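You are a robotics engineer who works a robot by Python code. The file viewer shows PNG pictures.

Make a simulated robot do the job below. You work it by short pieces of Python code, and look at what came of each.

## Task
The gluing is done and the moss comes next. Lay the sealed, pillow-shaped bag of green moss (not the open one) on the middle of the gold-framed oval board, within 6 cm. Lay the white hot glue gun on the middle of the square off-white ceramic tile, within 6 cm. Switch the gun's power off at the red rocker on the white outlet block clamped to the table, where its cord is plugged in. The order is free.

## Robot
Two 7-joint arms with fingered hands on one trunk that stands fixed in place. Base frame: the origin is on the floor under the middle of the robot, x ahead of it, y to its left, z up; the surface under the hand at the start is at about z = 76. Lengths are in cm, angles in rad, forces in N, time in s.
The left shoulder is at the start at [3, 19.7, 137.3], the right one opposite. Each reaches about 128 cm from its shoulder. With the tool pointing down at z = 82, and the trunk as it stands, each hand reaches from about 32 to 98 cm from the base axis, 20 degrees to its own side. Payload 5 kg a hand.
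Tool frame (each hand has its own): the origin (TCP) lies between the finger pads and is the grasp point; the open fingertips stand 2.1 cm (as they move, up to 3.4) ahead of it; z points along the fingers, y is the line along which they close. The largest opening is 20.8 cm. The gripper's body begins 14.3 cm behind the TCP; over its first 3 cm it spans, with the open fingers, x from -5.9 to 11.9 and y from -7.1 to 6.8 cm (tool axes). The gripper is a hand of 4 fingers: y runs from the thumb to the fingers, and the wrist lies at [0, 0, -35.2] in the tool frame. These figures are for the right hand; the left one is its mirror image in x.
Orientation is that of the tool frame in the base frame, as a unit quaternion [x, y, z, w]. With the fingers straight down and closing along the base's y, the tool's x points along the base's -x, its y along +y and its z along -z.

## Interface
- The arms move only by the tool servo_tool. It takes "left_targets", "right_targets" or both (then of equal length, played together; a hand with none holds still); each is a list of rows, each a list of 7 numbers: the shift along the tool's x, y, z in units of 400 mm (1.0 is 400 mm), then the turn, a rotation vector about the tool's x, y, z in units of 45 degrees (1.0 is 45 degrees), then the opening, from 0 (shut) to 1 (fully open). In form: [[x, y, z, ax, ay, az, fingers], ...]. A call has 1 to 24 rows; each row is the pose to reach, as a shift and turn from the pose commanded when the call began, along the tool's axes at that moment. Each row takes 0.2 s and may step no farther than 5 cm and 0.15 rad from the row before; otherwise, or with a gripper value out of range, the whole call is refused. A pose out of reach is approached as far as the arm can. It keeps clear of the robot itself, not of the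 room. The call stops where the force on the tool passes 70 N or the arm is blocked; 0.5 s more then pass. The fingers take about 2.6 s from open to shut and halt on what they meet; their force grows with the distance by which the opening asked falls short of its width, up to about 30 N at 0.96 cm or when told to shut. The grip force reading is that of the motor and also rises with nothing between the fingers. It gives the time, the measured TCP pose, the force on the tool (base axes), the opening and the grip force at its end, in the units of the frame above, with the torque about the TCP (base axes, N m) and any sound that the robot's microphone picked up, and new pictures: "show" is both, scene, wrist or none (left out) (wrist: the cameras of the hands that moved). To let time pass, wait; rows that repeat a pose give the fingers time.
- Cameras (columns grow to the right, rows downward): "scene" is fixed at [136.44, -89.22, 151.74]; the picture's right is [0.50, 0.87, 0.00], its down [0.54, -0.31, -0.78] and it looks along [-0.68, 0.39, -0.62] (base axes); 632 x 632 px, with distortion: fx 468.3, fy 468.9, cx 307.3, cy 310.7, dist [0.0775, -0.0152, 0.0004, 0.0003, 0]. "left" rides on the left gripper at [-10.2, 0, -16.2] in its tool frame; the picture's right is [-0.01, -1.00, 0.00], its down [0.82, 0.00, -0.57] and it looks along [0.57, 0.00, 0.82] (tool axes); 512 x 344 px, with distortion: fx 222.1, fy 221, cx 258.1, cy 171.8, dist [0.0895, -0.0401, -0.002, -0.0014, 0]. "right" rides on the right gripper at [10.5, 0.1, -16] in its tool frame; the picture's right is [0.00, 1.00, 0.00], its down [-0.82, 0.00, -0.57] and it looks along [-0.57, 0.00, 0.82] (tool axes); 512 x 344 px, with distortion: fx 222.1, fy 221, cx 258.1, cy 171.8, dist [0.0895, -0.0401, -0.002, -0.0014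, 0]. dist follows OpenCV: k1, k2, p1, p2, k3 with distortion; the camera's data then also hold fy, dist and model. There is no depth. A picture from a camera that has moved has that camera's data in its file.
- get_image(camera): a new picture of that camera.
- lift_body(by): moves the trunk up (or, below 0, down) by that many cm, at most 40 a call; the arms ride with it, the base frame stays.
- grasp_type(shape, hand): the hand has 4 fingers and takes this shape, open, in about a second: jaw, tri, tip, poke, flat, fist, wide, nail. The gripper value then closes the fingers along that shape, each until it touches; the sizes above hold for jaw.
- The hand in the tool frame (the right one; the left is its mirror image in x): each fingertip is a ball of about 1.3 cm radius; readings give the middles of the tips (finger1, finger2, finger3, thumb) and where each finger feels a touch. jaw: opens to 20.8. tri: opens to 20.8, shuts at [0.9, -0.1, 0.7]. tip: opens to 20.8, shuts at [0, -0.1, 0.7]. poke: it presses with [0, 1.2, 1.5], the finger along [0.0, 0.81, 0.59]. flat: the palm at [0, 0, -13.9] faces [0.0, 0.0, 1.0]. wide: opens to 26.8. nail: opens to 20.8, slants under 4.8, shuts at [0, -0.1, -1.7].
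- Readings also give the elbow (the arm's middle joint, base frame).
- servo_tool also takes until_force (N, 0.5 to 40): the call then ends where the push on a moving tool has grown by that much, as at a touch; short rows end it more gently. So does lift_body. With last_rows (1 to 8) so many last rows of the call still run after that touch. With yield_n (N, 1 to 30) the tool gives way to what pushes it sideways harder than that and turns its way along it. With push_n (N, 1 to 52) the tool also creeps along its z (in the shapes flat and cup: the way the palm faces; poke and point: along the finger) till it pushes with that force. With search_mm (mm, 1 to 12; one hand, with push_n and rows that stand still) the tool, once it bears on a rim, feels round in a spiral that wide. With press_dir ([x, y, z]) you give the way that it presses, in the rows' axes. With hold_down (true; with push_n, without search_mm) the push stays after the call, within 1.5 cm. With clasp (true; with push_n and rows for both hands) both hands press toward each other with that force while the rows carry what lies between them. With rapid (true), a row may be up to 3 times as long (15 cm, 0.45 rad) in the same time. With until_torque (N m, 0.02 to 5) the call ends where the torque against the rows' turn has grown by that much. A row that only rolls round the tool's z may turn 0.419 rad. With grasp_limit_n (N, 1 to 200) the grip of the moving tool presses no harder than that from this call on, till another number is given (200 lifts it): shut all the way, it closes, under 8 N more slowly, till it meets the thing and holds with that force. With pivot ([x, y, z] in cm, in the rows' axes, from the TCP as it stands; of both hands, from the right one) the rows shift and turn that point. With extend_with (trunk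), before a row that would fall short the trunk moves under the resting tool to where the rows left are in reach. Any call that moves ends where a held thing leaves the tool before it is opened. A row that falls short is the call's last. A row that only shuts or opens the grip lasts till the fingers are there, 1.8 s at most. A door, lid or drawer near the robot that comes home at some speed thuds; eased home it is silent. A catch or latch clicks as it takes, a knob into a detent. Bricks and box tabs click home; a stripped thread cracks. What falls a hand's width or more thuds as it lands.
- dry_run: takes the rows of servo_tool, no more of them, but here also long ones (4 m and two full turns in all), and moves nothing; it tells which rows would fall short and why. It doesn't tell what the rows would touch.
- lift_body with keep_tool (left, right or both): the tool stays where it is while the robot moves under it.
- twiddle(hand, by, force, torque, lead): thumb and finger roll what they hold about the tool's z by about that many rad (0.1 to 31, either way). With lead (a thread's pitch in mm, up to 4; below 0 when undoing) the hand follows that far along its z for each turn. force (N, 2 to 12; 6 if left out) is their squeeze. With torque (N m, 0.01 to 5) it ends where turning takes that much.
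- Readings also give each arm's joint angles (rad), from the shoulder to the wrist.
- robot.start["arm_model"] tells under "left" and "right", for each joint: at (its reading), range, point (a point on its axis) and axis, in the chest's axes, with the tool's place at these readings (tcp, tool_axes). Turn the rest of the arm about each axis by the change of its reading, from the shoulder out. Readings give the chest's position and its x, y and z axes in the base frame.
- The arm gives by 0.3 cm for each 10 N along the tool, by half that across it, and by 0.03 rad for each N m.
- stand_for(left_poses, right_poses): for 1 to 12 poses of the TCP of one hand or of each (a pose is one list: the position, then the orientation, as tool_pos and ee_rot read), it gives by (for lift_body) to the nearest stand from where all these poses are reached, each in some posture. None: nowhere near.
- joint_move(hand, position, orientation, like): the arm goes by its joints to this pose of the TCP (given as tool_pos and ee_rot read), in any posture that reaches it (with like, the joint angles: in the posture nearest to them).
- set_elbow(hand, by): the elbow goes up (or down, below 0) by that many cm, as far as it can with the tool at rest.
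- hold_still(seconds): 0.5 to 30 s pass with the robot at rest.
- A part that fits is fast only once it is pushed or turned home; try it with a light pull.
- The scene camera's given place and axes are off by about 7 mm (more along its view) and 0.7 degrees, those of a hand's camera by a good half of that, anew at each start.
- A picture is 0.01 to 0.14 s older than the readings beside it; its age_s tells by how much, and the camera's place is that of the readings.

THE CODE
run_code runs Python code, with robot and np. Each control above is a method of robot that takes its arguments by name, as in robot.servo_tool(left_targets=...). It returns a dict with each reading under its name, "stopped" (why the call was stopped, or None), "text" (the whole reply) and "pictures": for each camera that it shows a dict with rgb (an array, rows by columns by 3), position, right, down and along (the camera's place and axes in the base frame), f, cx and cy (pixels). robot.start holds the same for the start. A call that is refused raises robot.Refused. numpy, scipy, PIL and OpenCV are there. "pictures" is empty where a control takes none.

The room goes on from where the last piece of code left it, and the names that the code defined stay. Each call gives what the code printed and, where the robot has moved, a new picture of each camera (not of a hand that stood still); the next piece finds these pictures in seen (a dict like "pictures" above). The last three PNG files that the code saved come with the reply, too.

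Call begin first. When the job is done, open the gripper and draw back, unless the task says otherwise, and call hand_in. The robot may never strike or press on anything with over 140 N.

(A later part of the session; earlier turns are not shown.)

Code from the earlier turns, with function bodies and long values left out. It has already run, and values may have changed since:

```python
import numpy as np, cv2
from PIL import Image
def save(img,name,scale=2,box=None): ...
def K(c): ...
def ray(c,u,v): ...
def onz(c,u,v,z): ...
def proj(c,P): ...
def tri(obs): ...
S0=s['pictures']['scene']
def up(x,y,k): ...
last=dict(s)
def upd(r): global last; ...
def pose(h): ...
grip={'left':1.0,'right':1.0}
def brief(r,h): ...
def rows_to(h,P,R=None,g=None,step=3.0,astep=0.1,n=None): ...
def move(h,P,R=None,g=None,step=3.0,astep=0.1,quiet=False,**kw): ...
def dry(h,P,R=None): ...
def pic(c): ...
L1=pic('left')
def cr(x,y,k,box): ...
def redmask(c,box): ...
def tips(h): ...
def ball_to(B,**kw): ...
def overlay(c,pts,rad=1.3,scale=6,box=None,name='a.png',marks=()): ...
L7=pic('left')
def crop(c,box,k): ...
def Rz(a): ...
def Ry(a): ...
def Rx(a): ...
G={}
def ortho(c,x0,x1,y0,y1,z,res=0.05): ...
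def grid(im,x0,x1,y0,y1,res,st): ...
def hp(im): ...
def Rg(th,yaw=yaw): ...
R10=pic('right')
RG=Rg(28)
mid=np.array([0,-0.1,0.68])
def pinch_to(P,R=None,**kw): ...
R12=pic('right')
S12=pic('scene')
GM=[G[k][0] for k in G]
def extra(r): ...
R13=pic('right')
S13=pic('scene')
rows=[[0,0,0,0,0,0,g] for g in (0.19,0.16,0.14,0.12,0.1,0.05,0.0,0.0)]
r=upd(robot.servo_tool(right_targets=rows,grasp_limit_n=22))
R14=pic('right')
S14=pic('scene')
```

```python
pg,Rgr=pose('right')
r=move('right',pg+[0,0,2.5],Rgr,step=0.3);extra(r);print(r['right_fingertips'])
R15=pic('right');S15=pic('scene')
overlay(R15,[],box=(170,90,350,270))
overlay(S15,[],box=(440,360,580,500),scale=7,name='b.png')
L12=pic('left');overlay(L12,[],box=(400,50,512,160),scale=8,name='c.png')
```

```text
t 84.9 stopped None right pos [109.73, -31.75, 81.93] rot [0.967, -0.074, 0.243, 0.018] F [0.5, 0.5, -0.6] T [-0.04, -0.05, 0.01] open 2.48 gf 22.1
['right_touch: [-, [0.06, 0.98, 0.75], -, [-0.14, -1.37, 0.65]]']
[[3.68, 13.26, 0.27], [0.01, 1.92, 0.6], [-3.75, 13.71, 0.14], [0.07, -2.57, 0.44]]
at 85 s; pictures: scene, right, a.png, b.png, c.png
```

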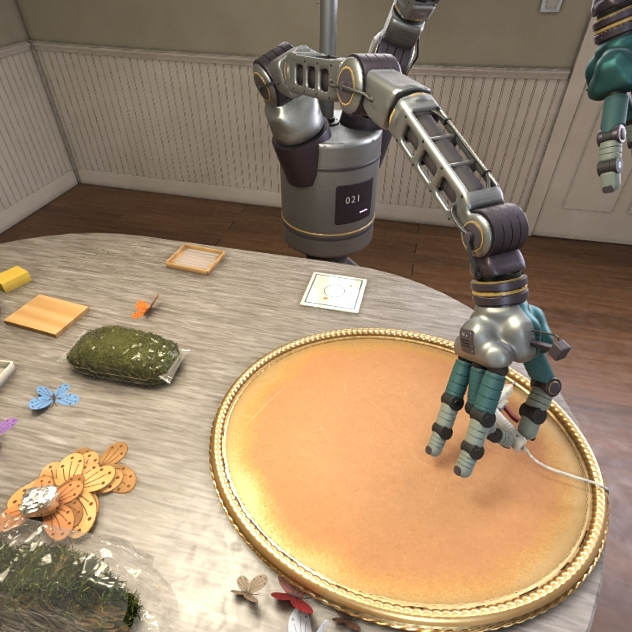

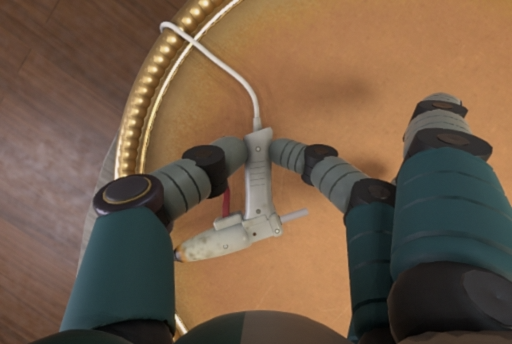

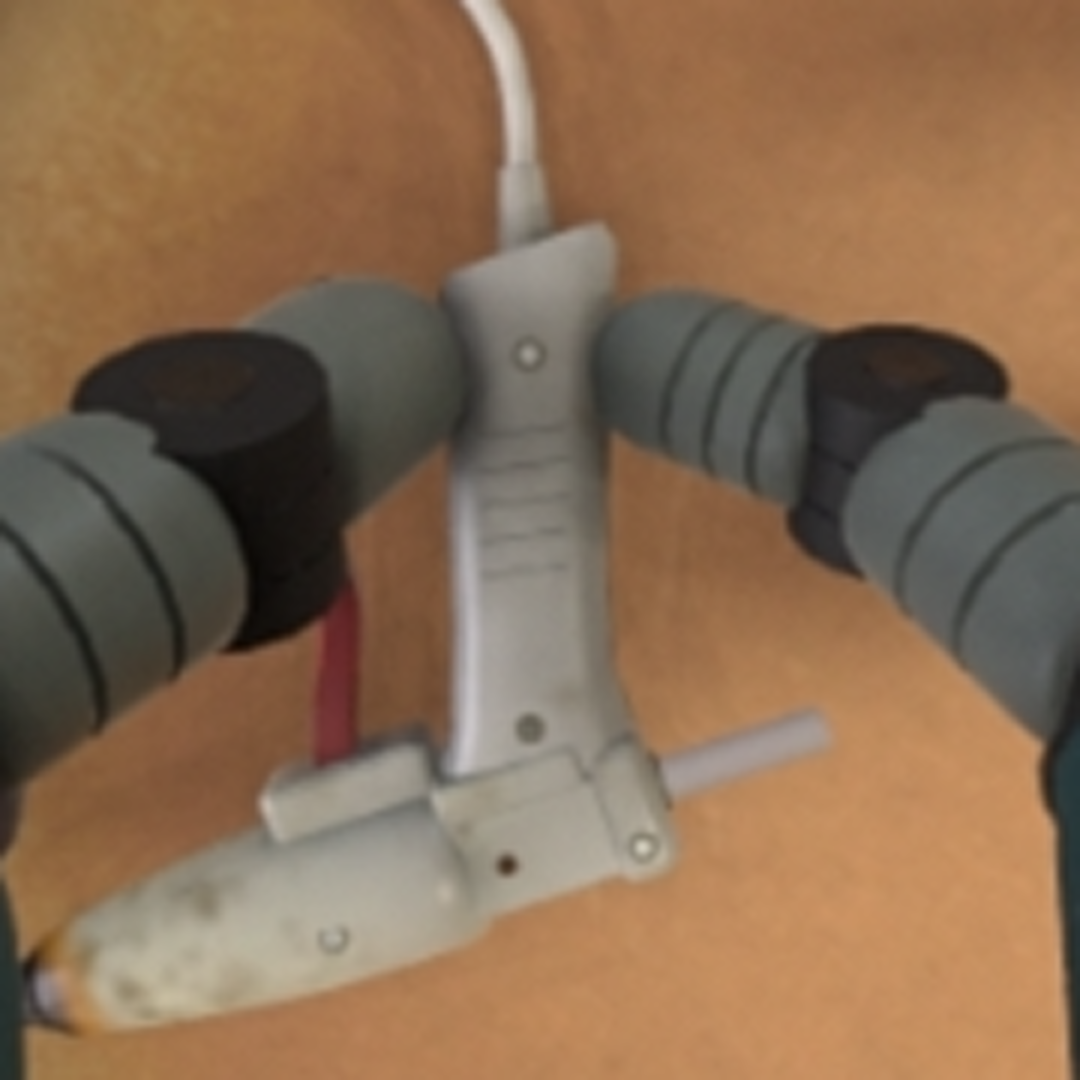

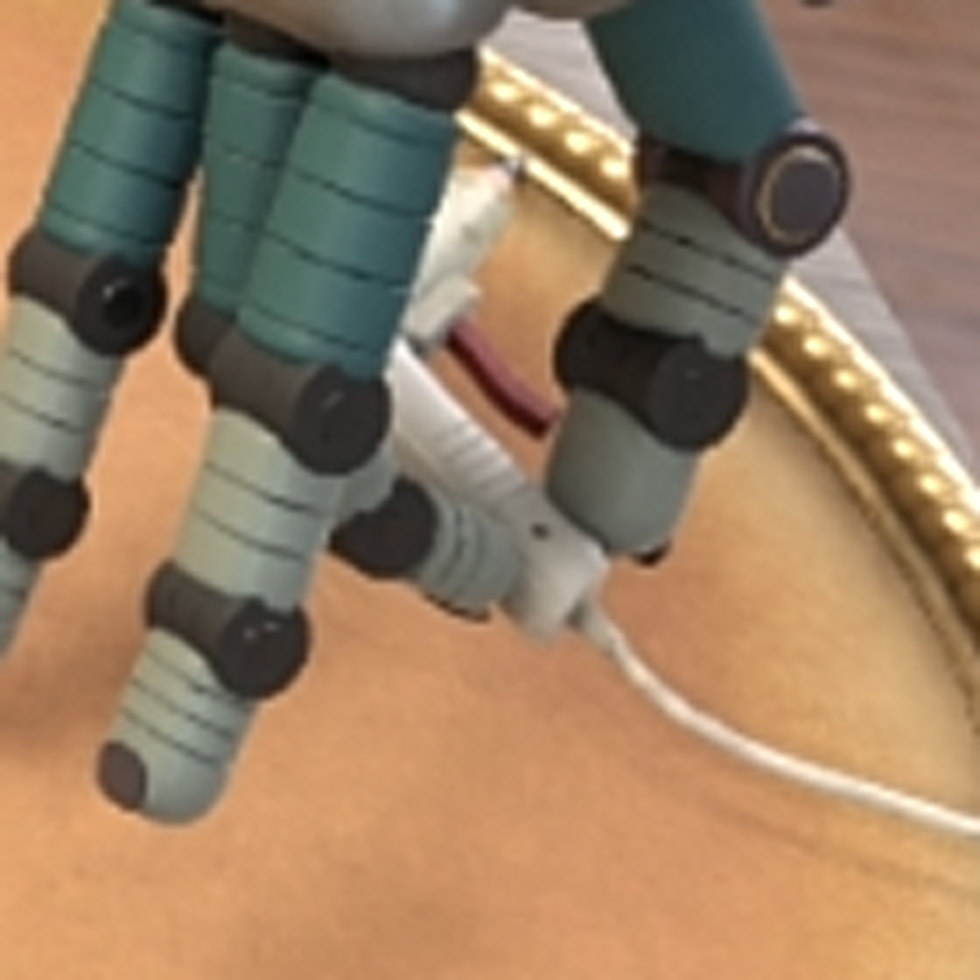

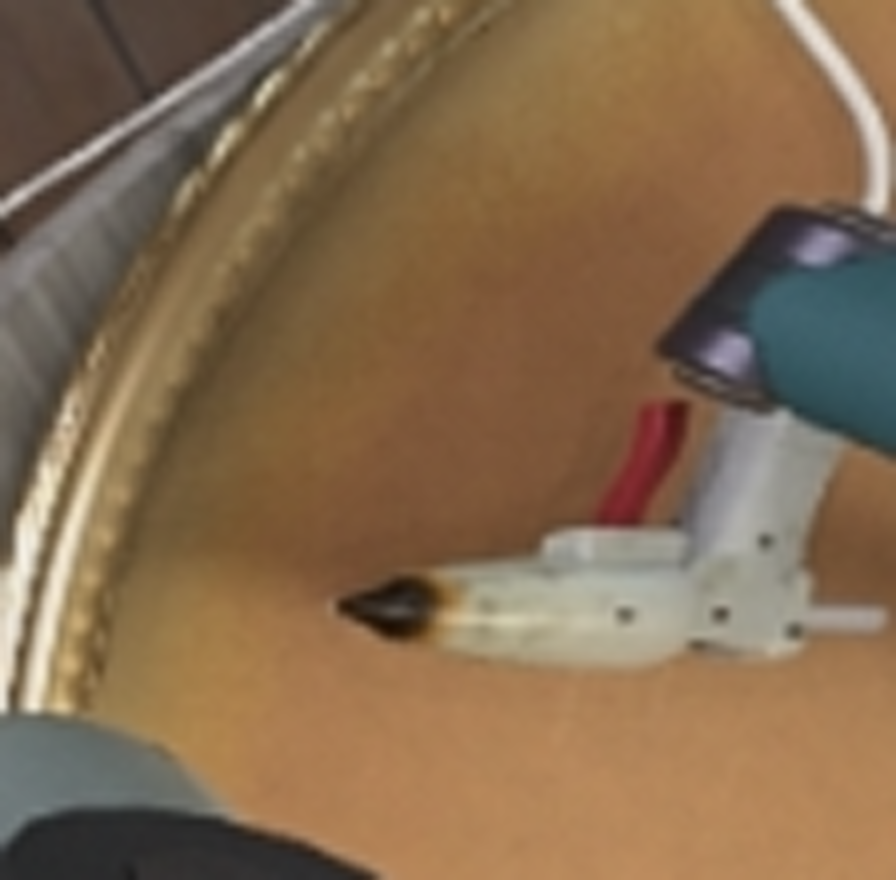

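```python
r=move('right',[108,-31.7,85.5],Rgr,step=0.7);extra(r)
r=move('right',[82,-33,86],Rgr,step=1.2);extra(r)
print(last['right_joint angles'])
R16=pic('right');S16=pic('scene');L13=pic('left')
save(L13['rgb'],'a.png',2.5)
ims=[grid(ortho(c,38,68,-46,-16,76.7,0.06),38,68,-46,-16,0.06,5) for c in (L7,L1,R10,S0)]
Image.fromarray(np.vstack([np.hstack(ims[:2]),np.hstack(ims[2:])])).save('b.png')
```

```text
t 86.4 stopped None right pos [107.84, -31.57, 85.55] rot [0.968, -0.072, 0.238, 0.022] F [0.7, 0.3, 0.3] T [-0.01, -0.03, 0.0] open 2.48 gf 22.1
['right_touch: [-, [-0.09, 0.99, 0.8], -, [-0.08, -1.36, 0.67]]']
t 91.4 stopped None right pos [82.09, -33.06, 86.01] rot [0.968, -0.073, 0.238, 0.027] F [0.0, 1.2, -0.6] T [0.02, -0.01, 0.05] open 2.49 gf 22.0
['right_touch: [-, [-0.02, 1.04, 0.87], -, [-0.09, -1.36, 0.69]]']
[-0.272, 0.73, -0.569, 1.824, 0.052, 0.124, 1.517]
at 91 s; pictures: scene, right, a.png, b.png
```

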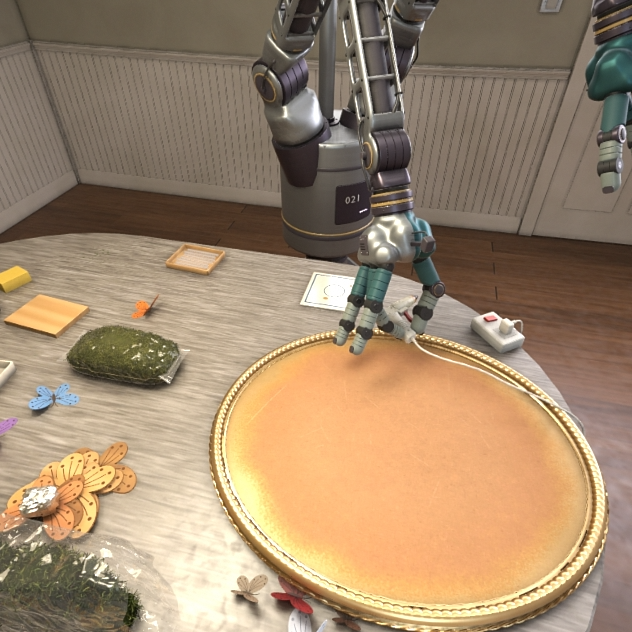

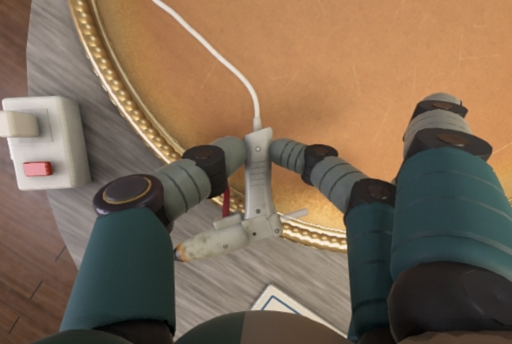

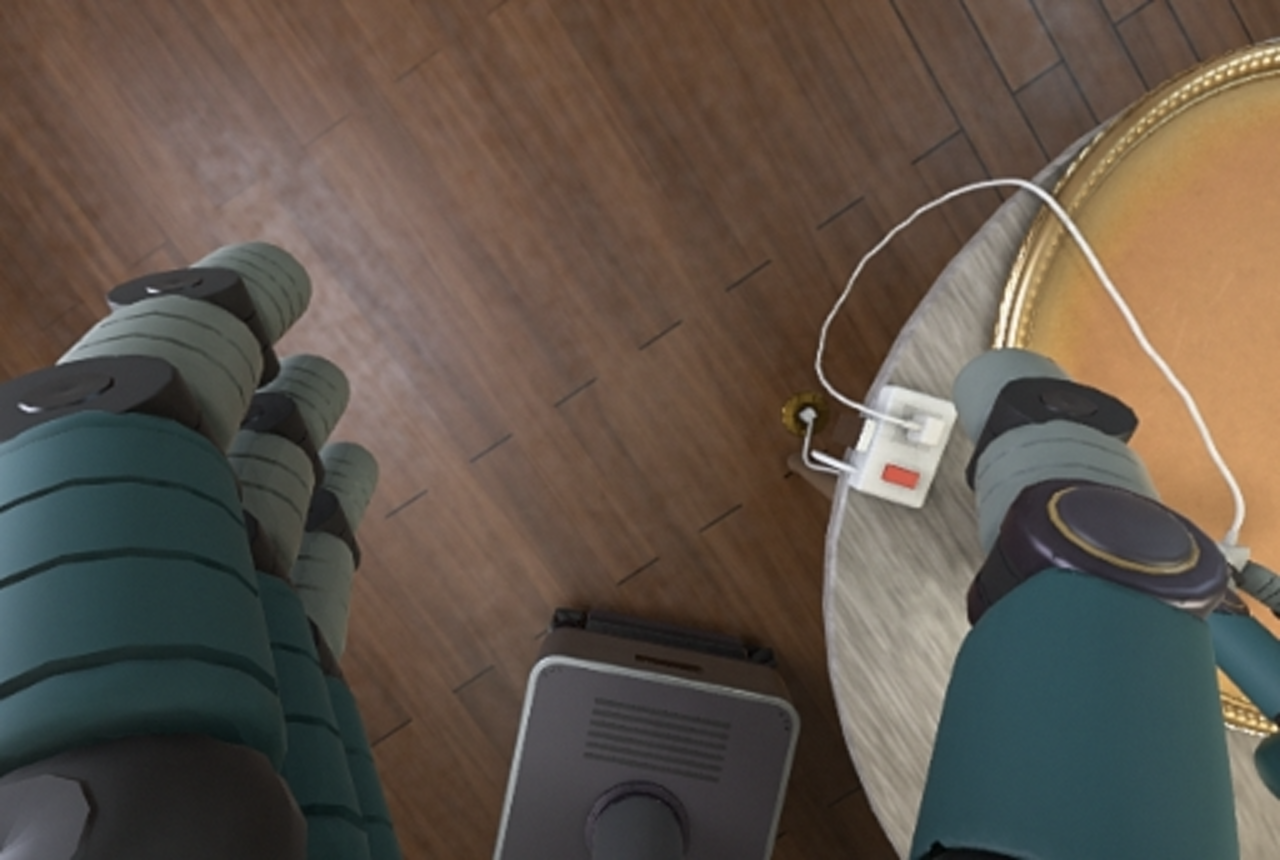

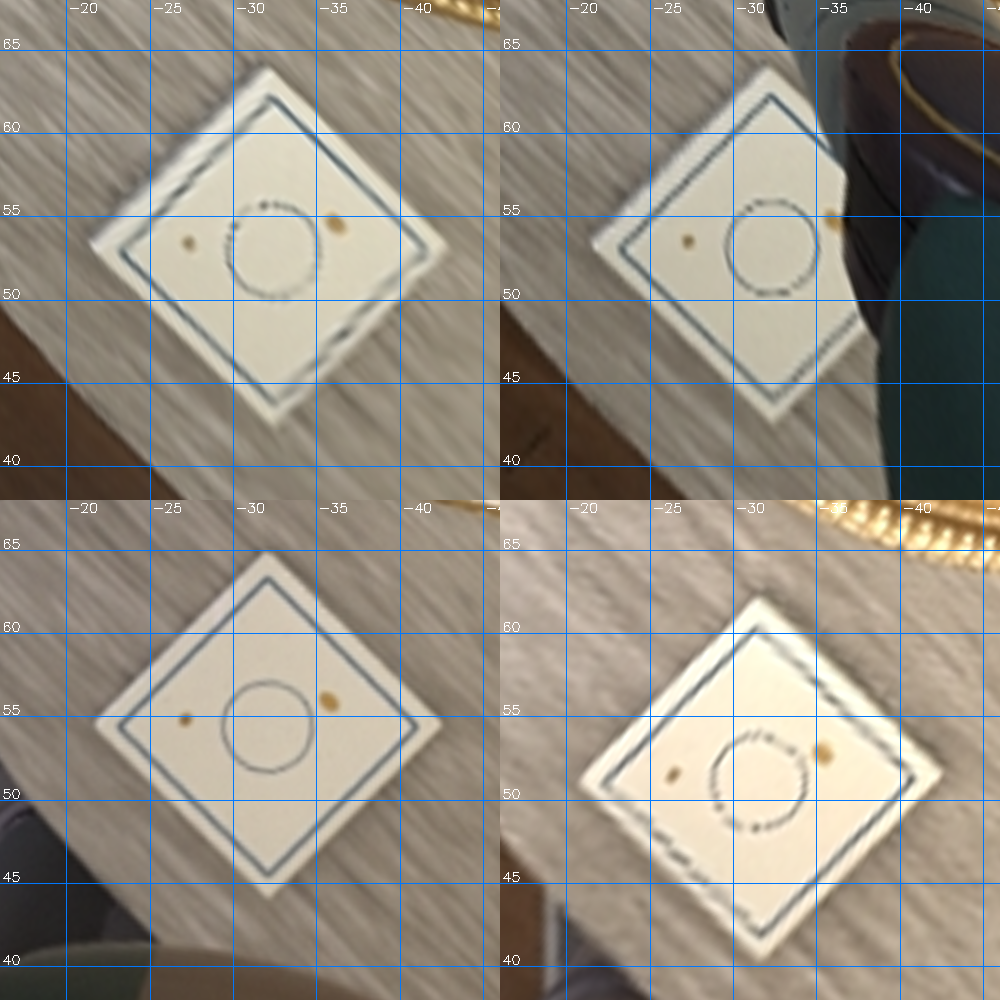

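```python
Rpl=Rz(np.radians(-12))*Rgr
dry('right',[56.2,-36.2,84],Rpl)
r=move('right',[68,-34.7,85.5],Rz(np.radians(-6))*Rgr,step=1.0,until_force=4);extra(r);print(last['right_joint angles'])
if not r['stopped']:
    r=move('right',[56.2,-36.2,84],Rpl,step=1.0,until_force=4);extra(r);print(last['right_joint angles'],last['right_elbow'])
R17=pic('right');S17=pic('scene');L14=pic('left')
save(L14['rgb'],'a.png',2.5)
overlay(R17,[],box=(130,70,390,320),scale=4,name='b.png')
overlay(S17,[],box=(260,220,400,340),scale=7,name='c.png')
```

```text
every row is in reach
right fingertips at the last pose, as now bent (base frame): [[54.7, -49.8, 85.6], [55.7, -38.2, 83.3], [48.3, -47.9, 82.2], [57.3, -33.9, 83.3]]
t 97.6 stopped None right pos [67.91, -34.66, 85.32] rot [0.962, -0.12, 0.241, 0.041] F [0.2, 0.0, -1.2] T [-0.02, -0.05, 0.01] open 2.49 gf 21.9
['right_touch: [-, [-0.01, 0.95, 0.81], -, [-0.13, -1.38, 0.68]]']
[-0.394, 0.6, -0.709, 2.199, 0.105, -0.108, 1.515]
t 103.0 stopped None right pos [56.16, -36.08, 84.0] rot [0.955, -0.175, 0.233, 0.049] F [1.0, 0.1, -0.6] T [-0.03, -0.06, 0.0] open 2.49 gf 22.2
['right_touch: [-, [0.05, 0.99, 0.85], -, [-0.08, -1.42, 0.73]]']
[-0.449, 0.532, -0.808, 2.461, 0.077, -0.286, 1.597] [28.27, -25.04, 158.0]
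at 103 s; pictures: scene, right, a.png, b.png, c.png
```

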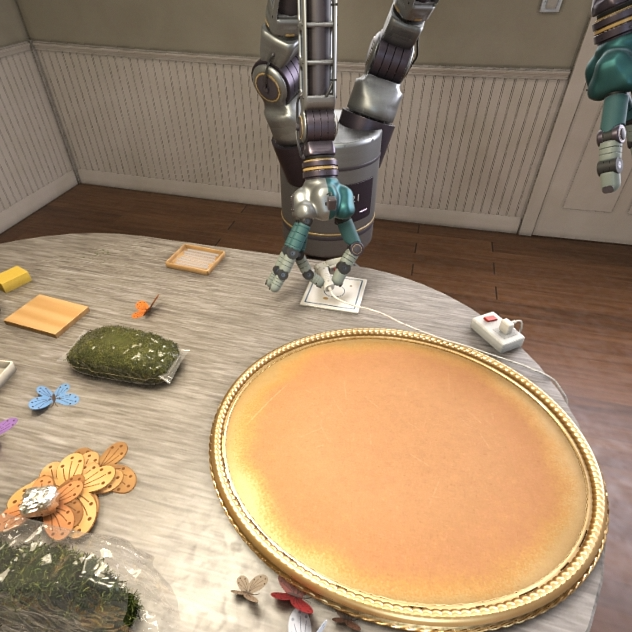

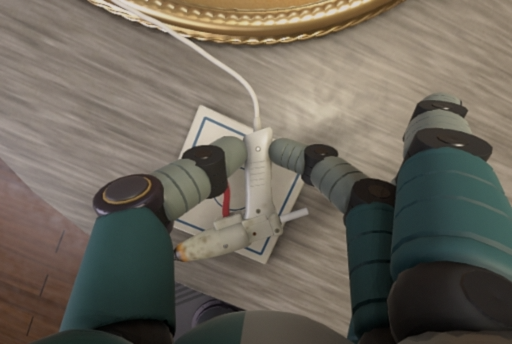

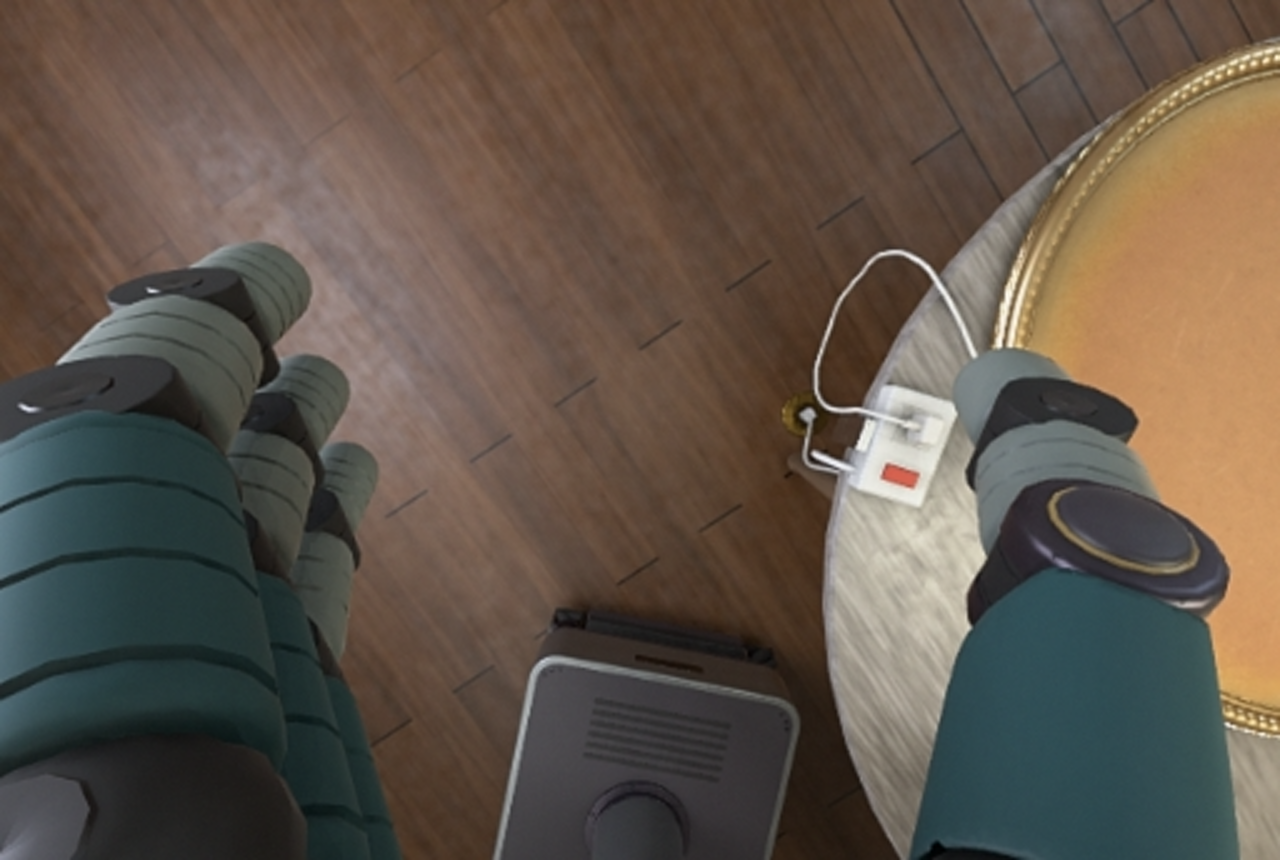

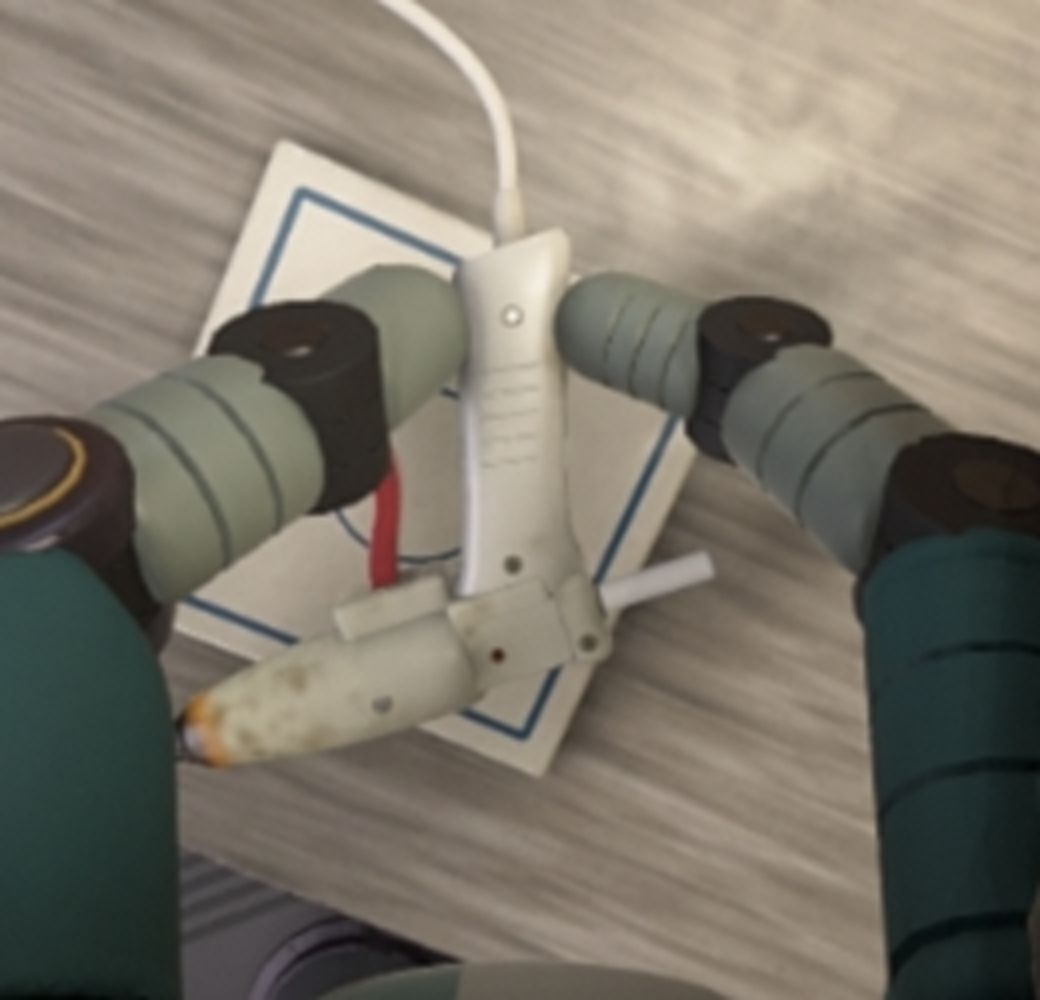

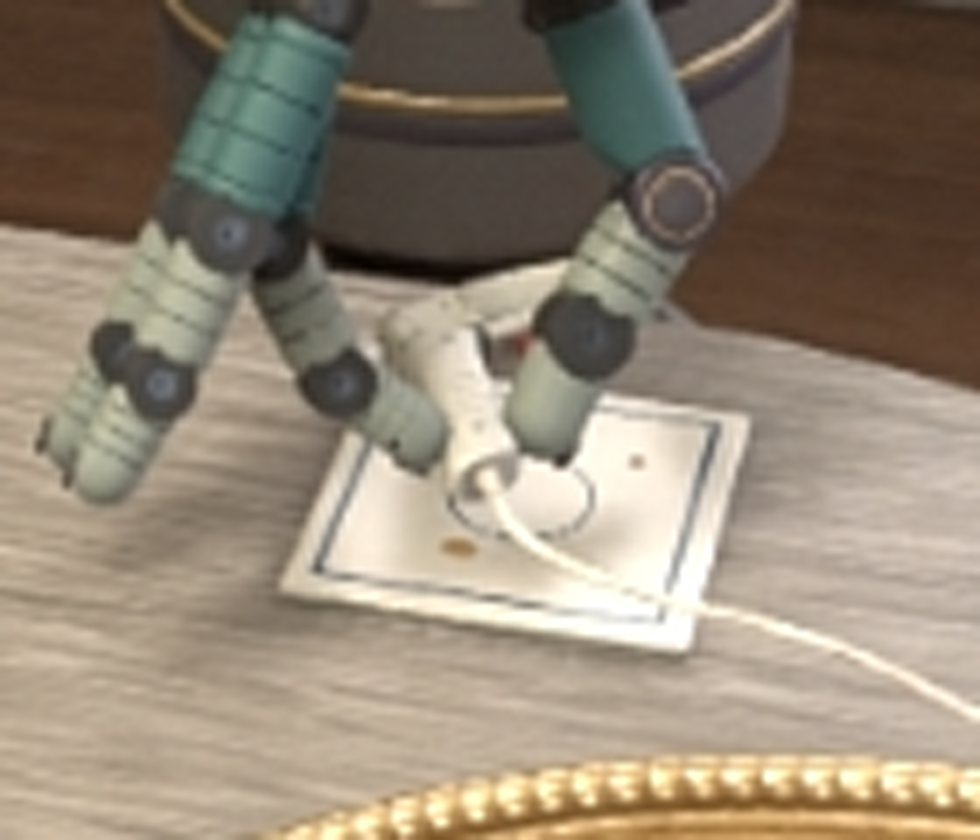

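```python
Rpl=Rz(np.radians(-16))*Rgr
r=move('right',[56.3,-36.6,80.3],Rpl,step=0.6,until_force=3);extra(r)
R18=pic('right');S18=pic('scene')
overlay(R18,[],box=(130,70,390,320),scale=4,name='b.png')
overlay(S18,[],box=(260,220,400,340),scale=7,name='c.png')
```

```text
t 104.9 stopped None right pos [56.32, -36.64, 80.36] rot [0.948, -0.205, 0.237, 0.06] F [-0.8, 0.3, -1.0] T [-0.02, -0.06, -0.01] open 2.49 gf 22.1
['right_touch: [-, [-0.03, 1.02, 0.84], -, [-0.07, -1.39, 0.72]]']
at 105 s; pictures: scene, right, b.png, c.png
```

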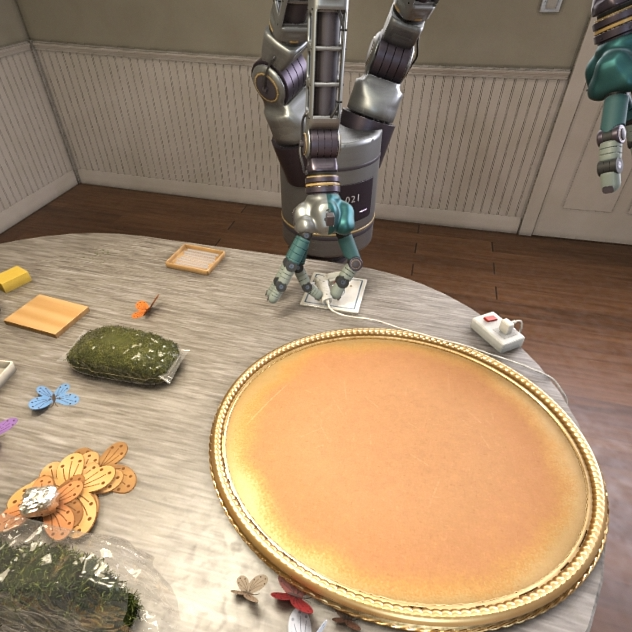

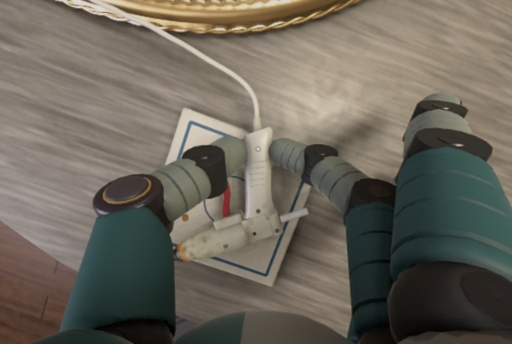

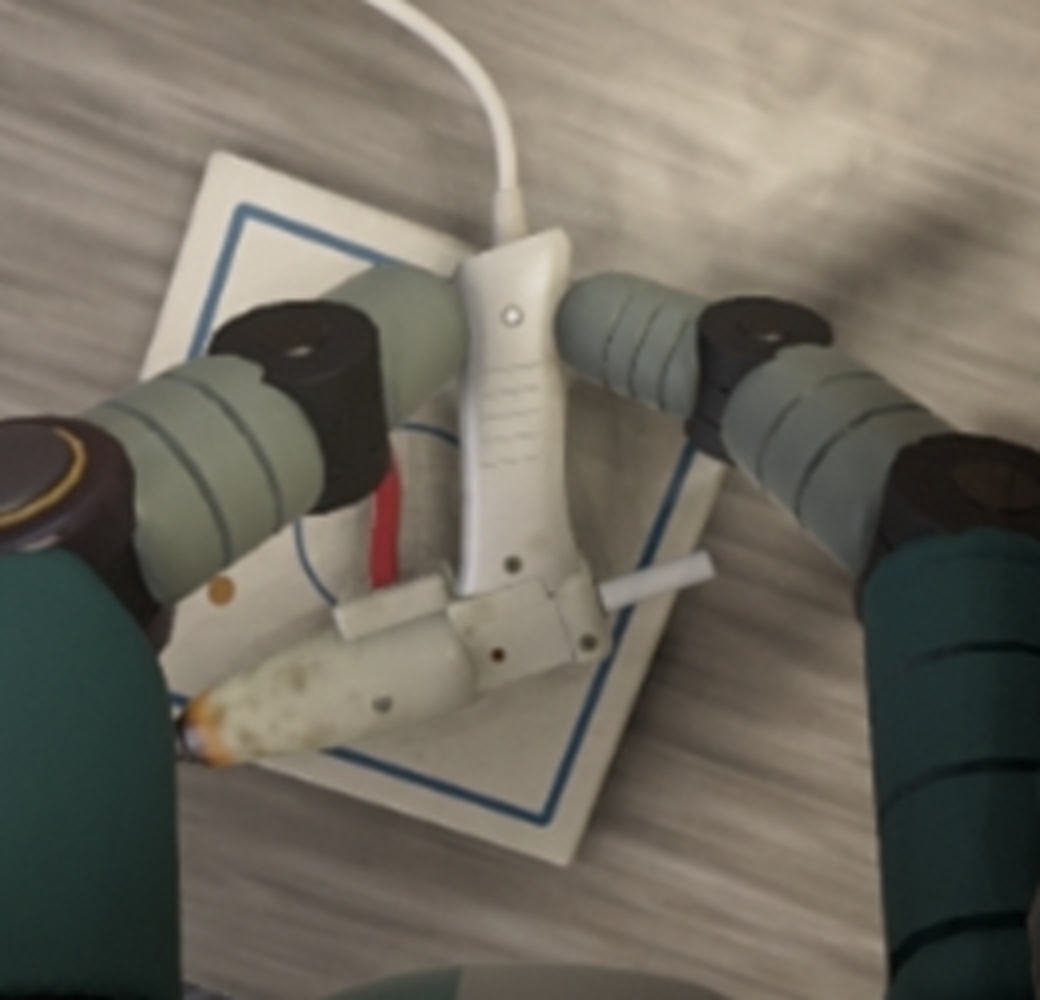

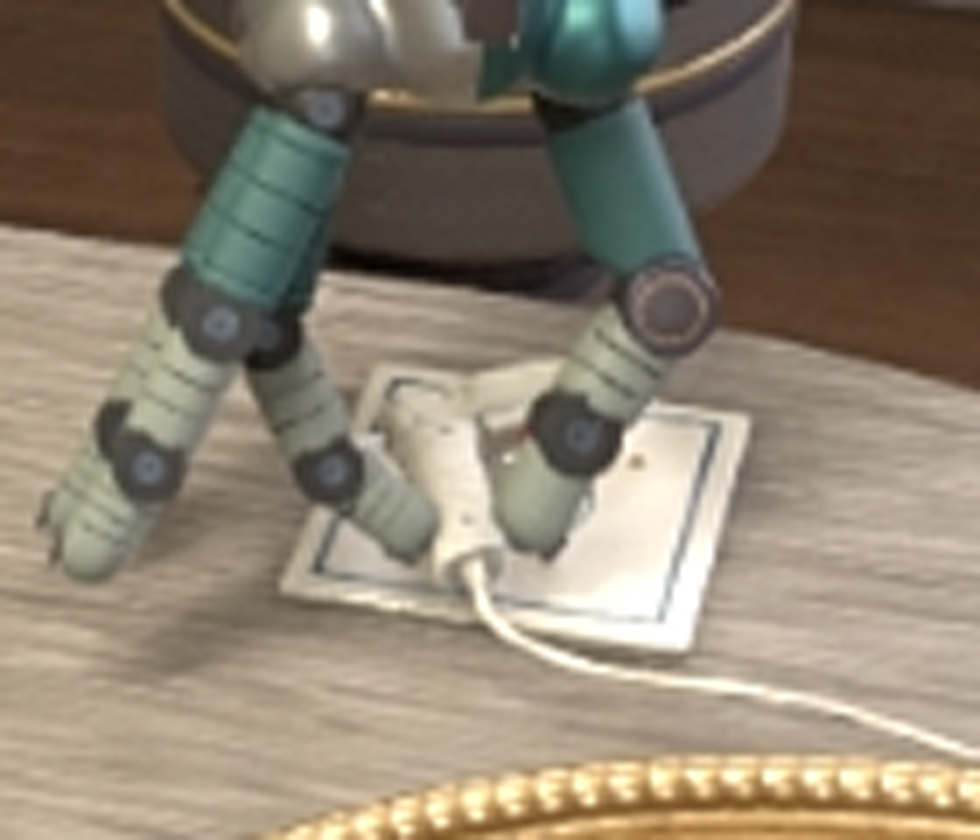

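```python
Rpl=Rz(np.radians(-22))*Rgr
r=move('right',[56.0,-36.6,80.2],Rpl,step=0.5,astep=0.03);extra(r)
r=move('right',[56.0,-36.6,78.2],Rpl,step=0.12,until_force=2.5);extra(r)
print(tips('right'))
r=upd(robot.hold_still(seconds=0.6));brief(r,'right');extra(r)
R19=pic('right');S19=pic('scene')
overlay(R19,[],box=(130,70,390,320),scale=4,name='b.png')
overlay(S19,[],box=(260,220,400,340),scale=7,name='c.png')
```

```text
t 106.0 stopped None right pos [55.99, -36.6, 80.3] rot [0.936, -0.256, 0.231, 0.073] F [0.1, 0.1, -0.4] T [0.0, -0.02, 0.01] open 2.49 gf 22.1
['right_touch: [-, [0.05, 0.98, 0.77], -, [-0.19, -1.41, 0.74]]']
t 108.6 stopped stopped in row 11 (right hand): the force on the tool changed by as much as was asked; the commanded pose now lies on the row's line, as far along as the tool got right pos [56.04, -36.57, 79.23] rot [0.936, -0.256, 0.23, 0.07] F [0.0, 0.2, 0.6] T [0.0, 0.03, -0.01] open 2.49 gf 22.1
['right_touch: [-, [-0.07, 1.0, 0.87], -, [-0.14, -1.45, 0.71]]']
[[ 52.17 -49.67  80.88]
 [ 55.3  -38.37  78.73]
 [ 46.22 -46.71  77.54]
 [ 57.58 -34.5   78.84]]
t 109.2 stopped None right pos [56.03, -36.58, 79.24] rot [0.936, -0.256, 0.23, 0.07] F [0.4, -0.5, -0.4] T [0.01, 0.0, 0.01] open 2.49 gf 21.7
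['left_mean force: [-0.03, -0.14, -0.06]', 'right_mean force: [0.16, -0.22, -0.14]', 'right_touch: [-, [-0.01, 1.07, 0.8], -, [-0.15, -1.41, 0.75]]']
at 109 s; pictures: scene, right, b.png, c.png
```

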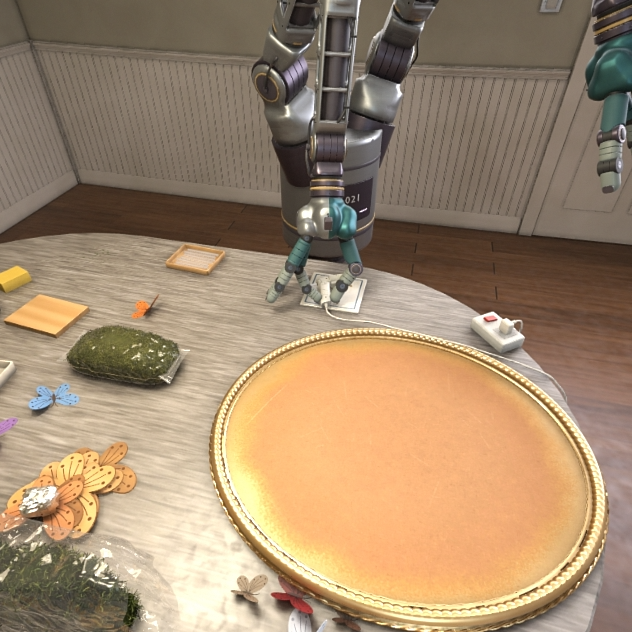

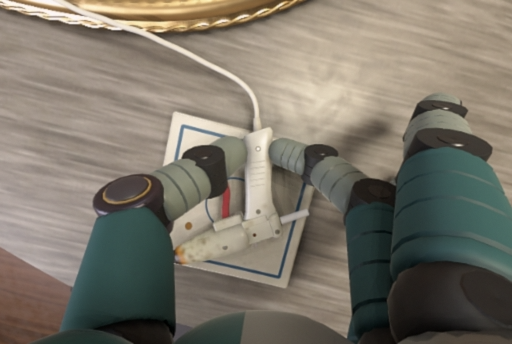

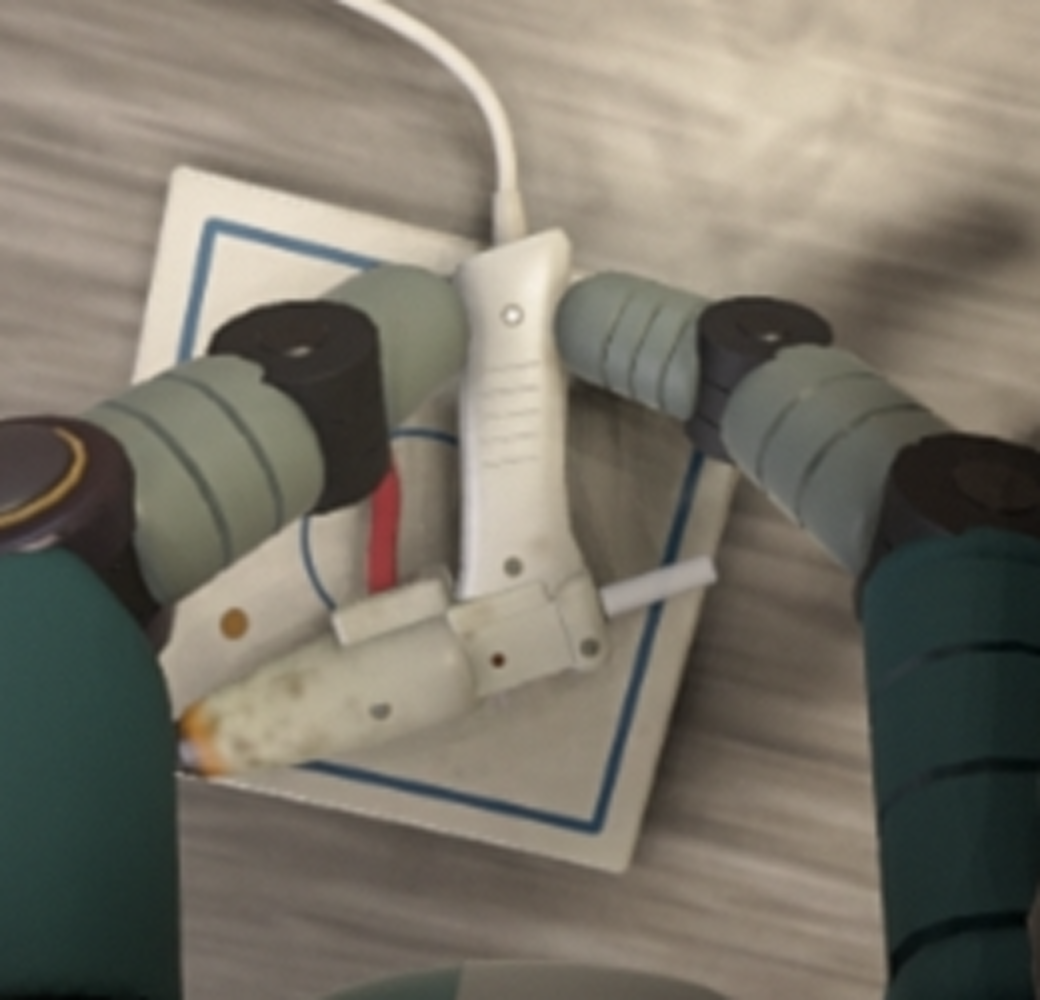

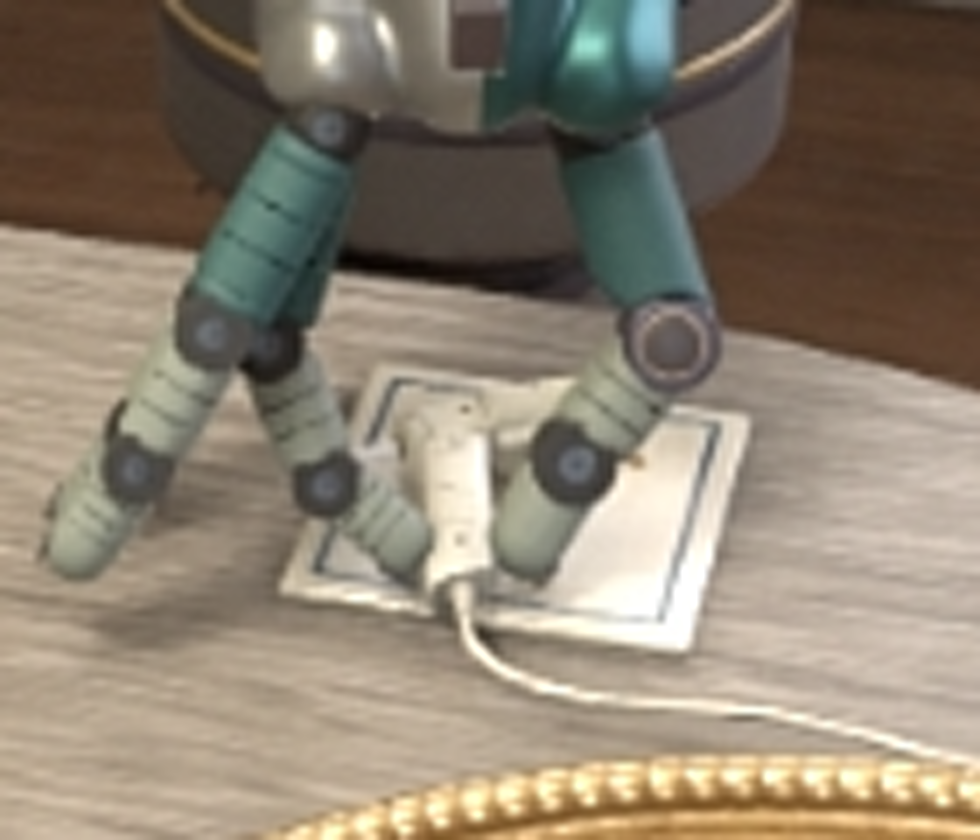

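```python
p,R=pose('right')
r=move('right',p+[0,0,-0.15],R,step=0.05,until_force=2);extra(r)
rows=[[0,0,0,0,0,0,g] for g in (0.1,0.13,0.16,0.19,0.22,0.22)]
r=upd(robot.servo_tool(right_targets=rows));grip['right']=0.22;brief(r,'right');extra(r)
p,R=pose('right')
r=move('right',p+[0,0,5],R,step=0.5);extra(r)
r=move('right',p+[0,0,12],R,step=1.5);extra(r)
R20=pic('right');S20=pic('scene')
overlay(R20,[],box=(130,70,390,320),scale=4,name='b.png')
overlay(S20,[],box=(260,220,400,340),scale=7,name='c.png')
```

```text
t 110.4 stopped stopped in row 4 (right hand): the force on the tool changed by as much as was asked; the commanded pose now lies on the row's line, as far along as the tool got right pos [56.04, -36.55, 79.23] rot [0.936, -0.256, 0.23, 0.07] F [0.4, 0.2, 0.6] T [0.03, 0.03, 0.02] open 2.49 gf 22.0
['right_touch: [-, [0.01, 1.0, 0.79], -, [-0.11, -1.44, 0.69]]']
t 112.9 stopped None right pos [56.02, -36.55, 79.28] rot [0.936, -0.257, 0.232, 0.071] F [-1.1, -1.0, 2.5] T [0.13, -0.08, 0.05] open 4.86 gf 0.0
['left_mean force: [0.12, 0.04, -0.05]', 'right_mean force: [-0.26, -0.35, 1.03]', 'right_touch: [-, -, -, [-0.87, -4.57, 2.37]]']
t 115.6 stopped None right pos [56.0, -36.55, 84.04] rot [0.936, -0.257, 0.231, 0.071] F [-0.2, -0.4, 0.2] T [0.0, 0.05, 0.01] open 4.42 gf 0.1
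[]
t 117.1 stopped None right pos [56.15, -36.64, 91.58] rot [0.936, -0.256, 0.23, 0.069] F [0.3, 0.2, -0.2] T [-0.05, 0.02, 0.01] open 4.42 gf 0.0
[]
at 117 s; pictures: scene, right, b.png, c.png
```

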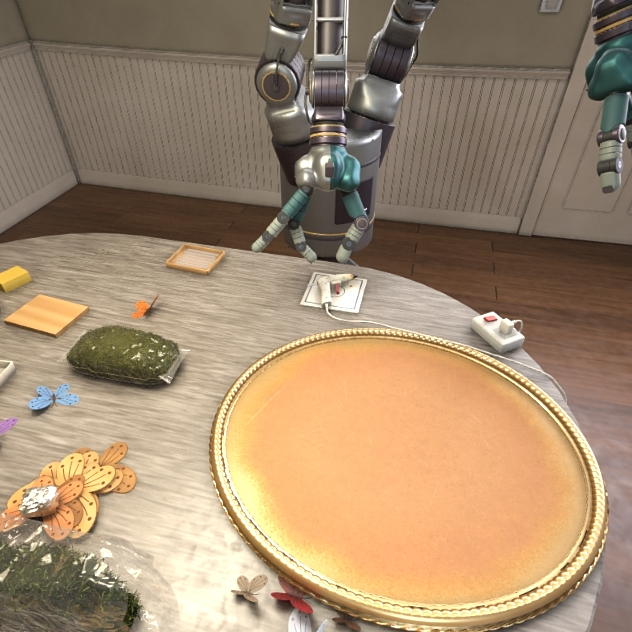

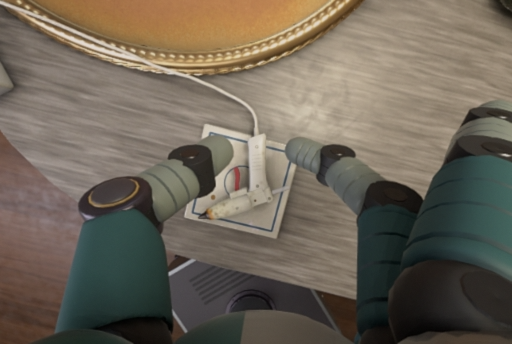

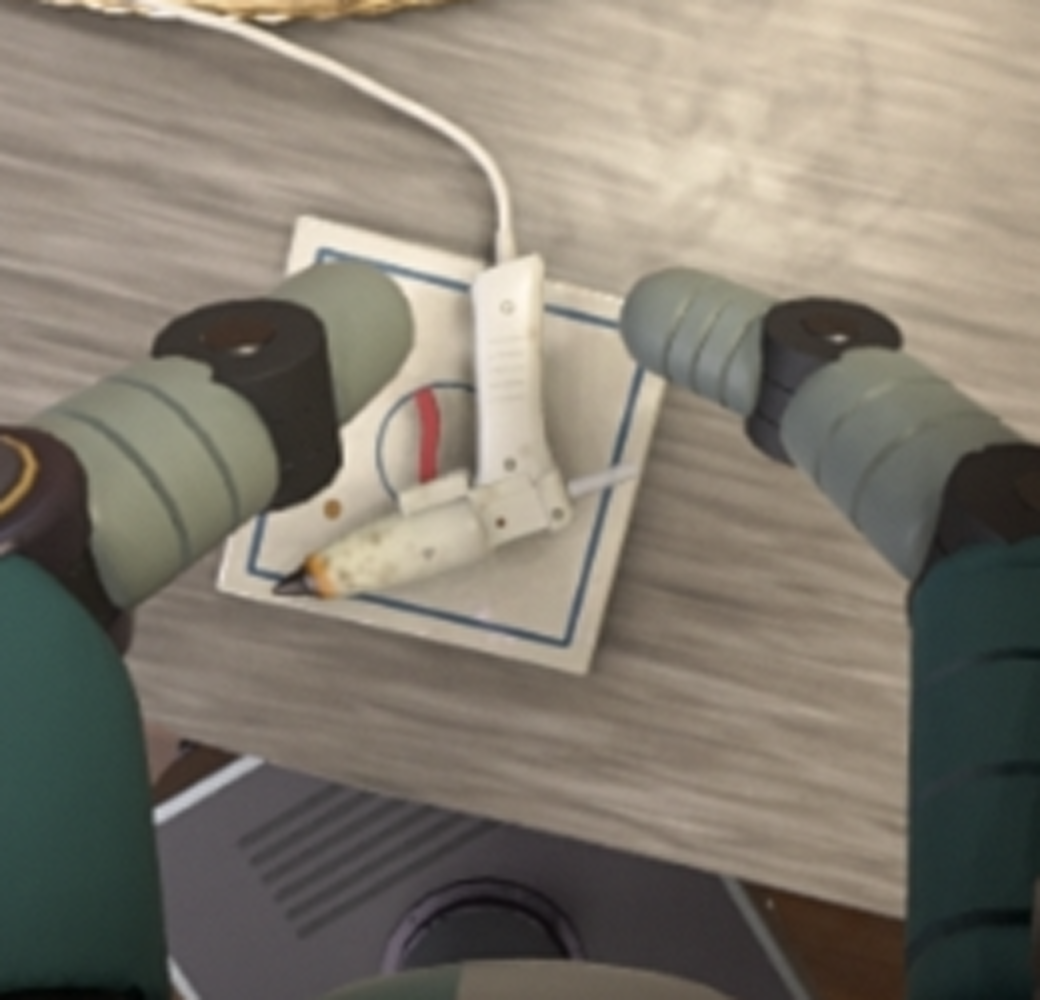

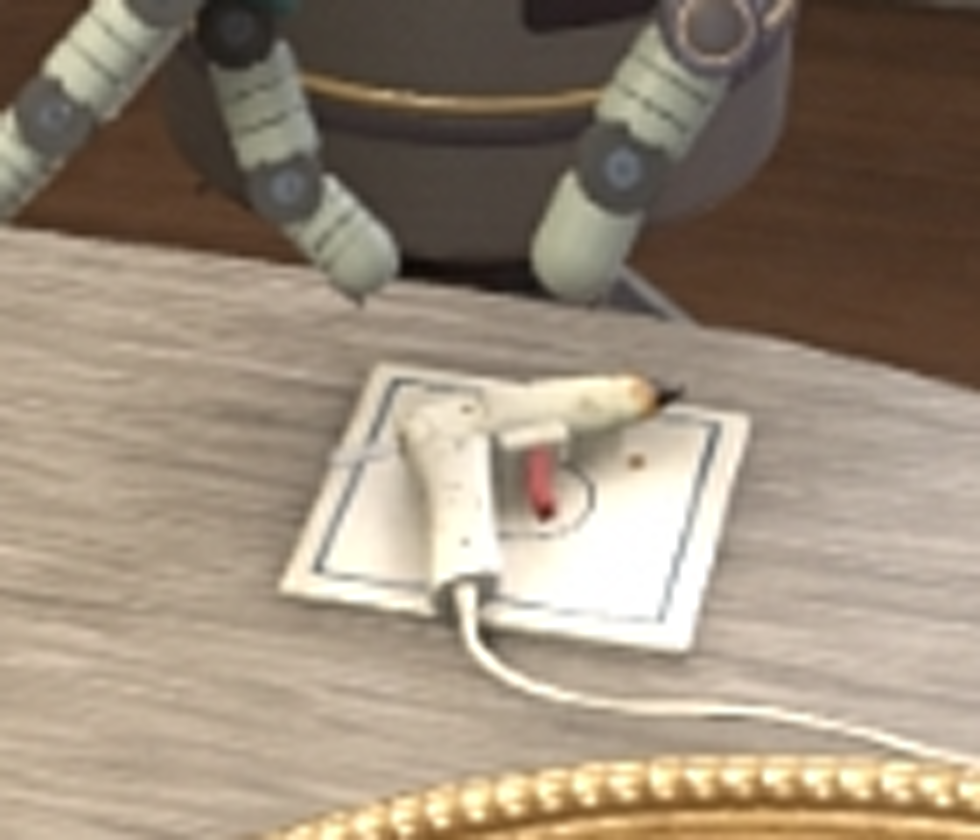

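```python
r=move('right',[60,-45,103],Rg(12,np.radians(-20)),step=2.5)
r=upd(robot.grasp_type(shape='jaw',hand='right'));grip['right']=1.0
r=move('right',[58,-66,103],Rg(12,np.radians(15)),step=2.5,grasp_limit_n=200);print(last['right_joint angles'])
R21=pic('right')
r=move('right',[55,-80,100],Rg(15,np.radians(55)),step=2.5);print(last['right_joint angles'])
R22=pic('right');S22=pic('scene')
save(R22['rgb'],'a.png',2.5);save(R21['rgb'],'b.png',2.5)
overlay(S22,[],box=(20,280,220,430),scale=6,name='c.png')
```

```text
t 118.9 stopped None right pos [59.93, -45.06, 102.98] rot [0.98, -0.172, 0.102, 0.02] F [0.3, -0.3, 0.5] T [0.01, -0.02, 0.02] open 4.42 gf 0.0
t 122.3 stopped None right pos [57.98, -65.85, 102.87] rot [0.986, 0.129, 0.104, -0.012] F [0.9, 0.0, 1.0] T [-0.04, 0.01, -0.02] open 20.81 gf 0.1
[0.023, 0.384, -0.866, 1.602, 0.293, 0.934, 0.342]
t 125.1 stopped None right pos [55.09, -80.07, 100.06] rot [0.879, 0.459, 0.115, -0.062] F [0.4, 0.5, 1.1] T [-0.01, 0.03, 0.02] open 20.81 gf 0.1
[0.571, 0.637, -0.618, 1.056, 0.428, 1.356, -0.524]
at 125 s; pictures: scene, right, a.png, b.png, c.png
```

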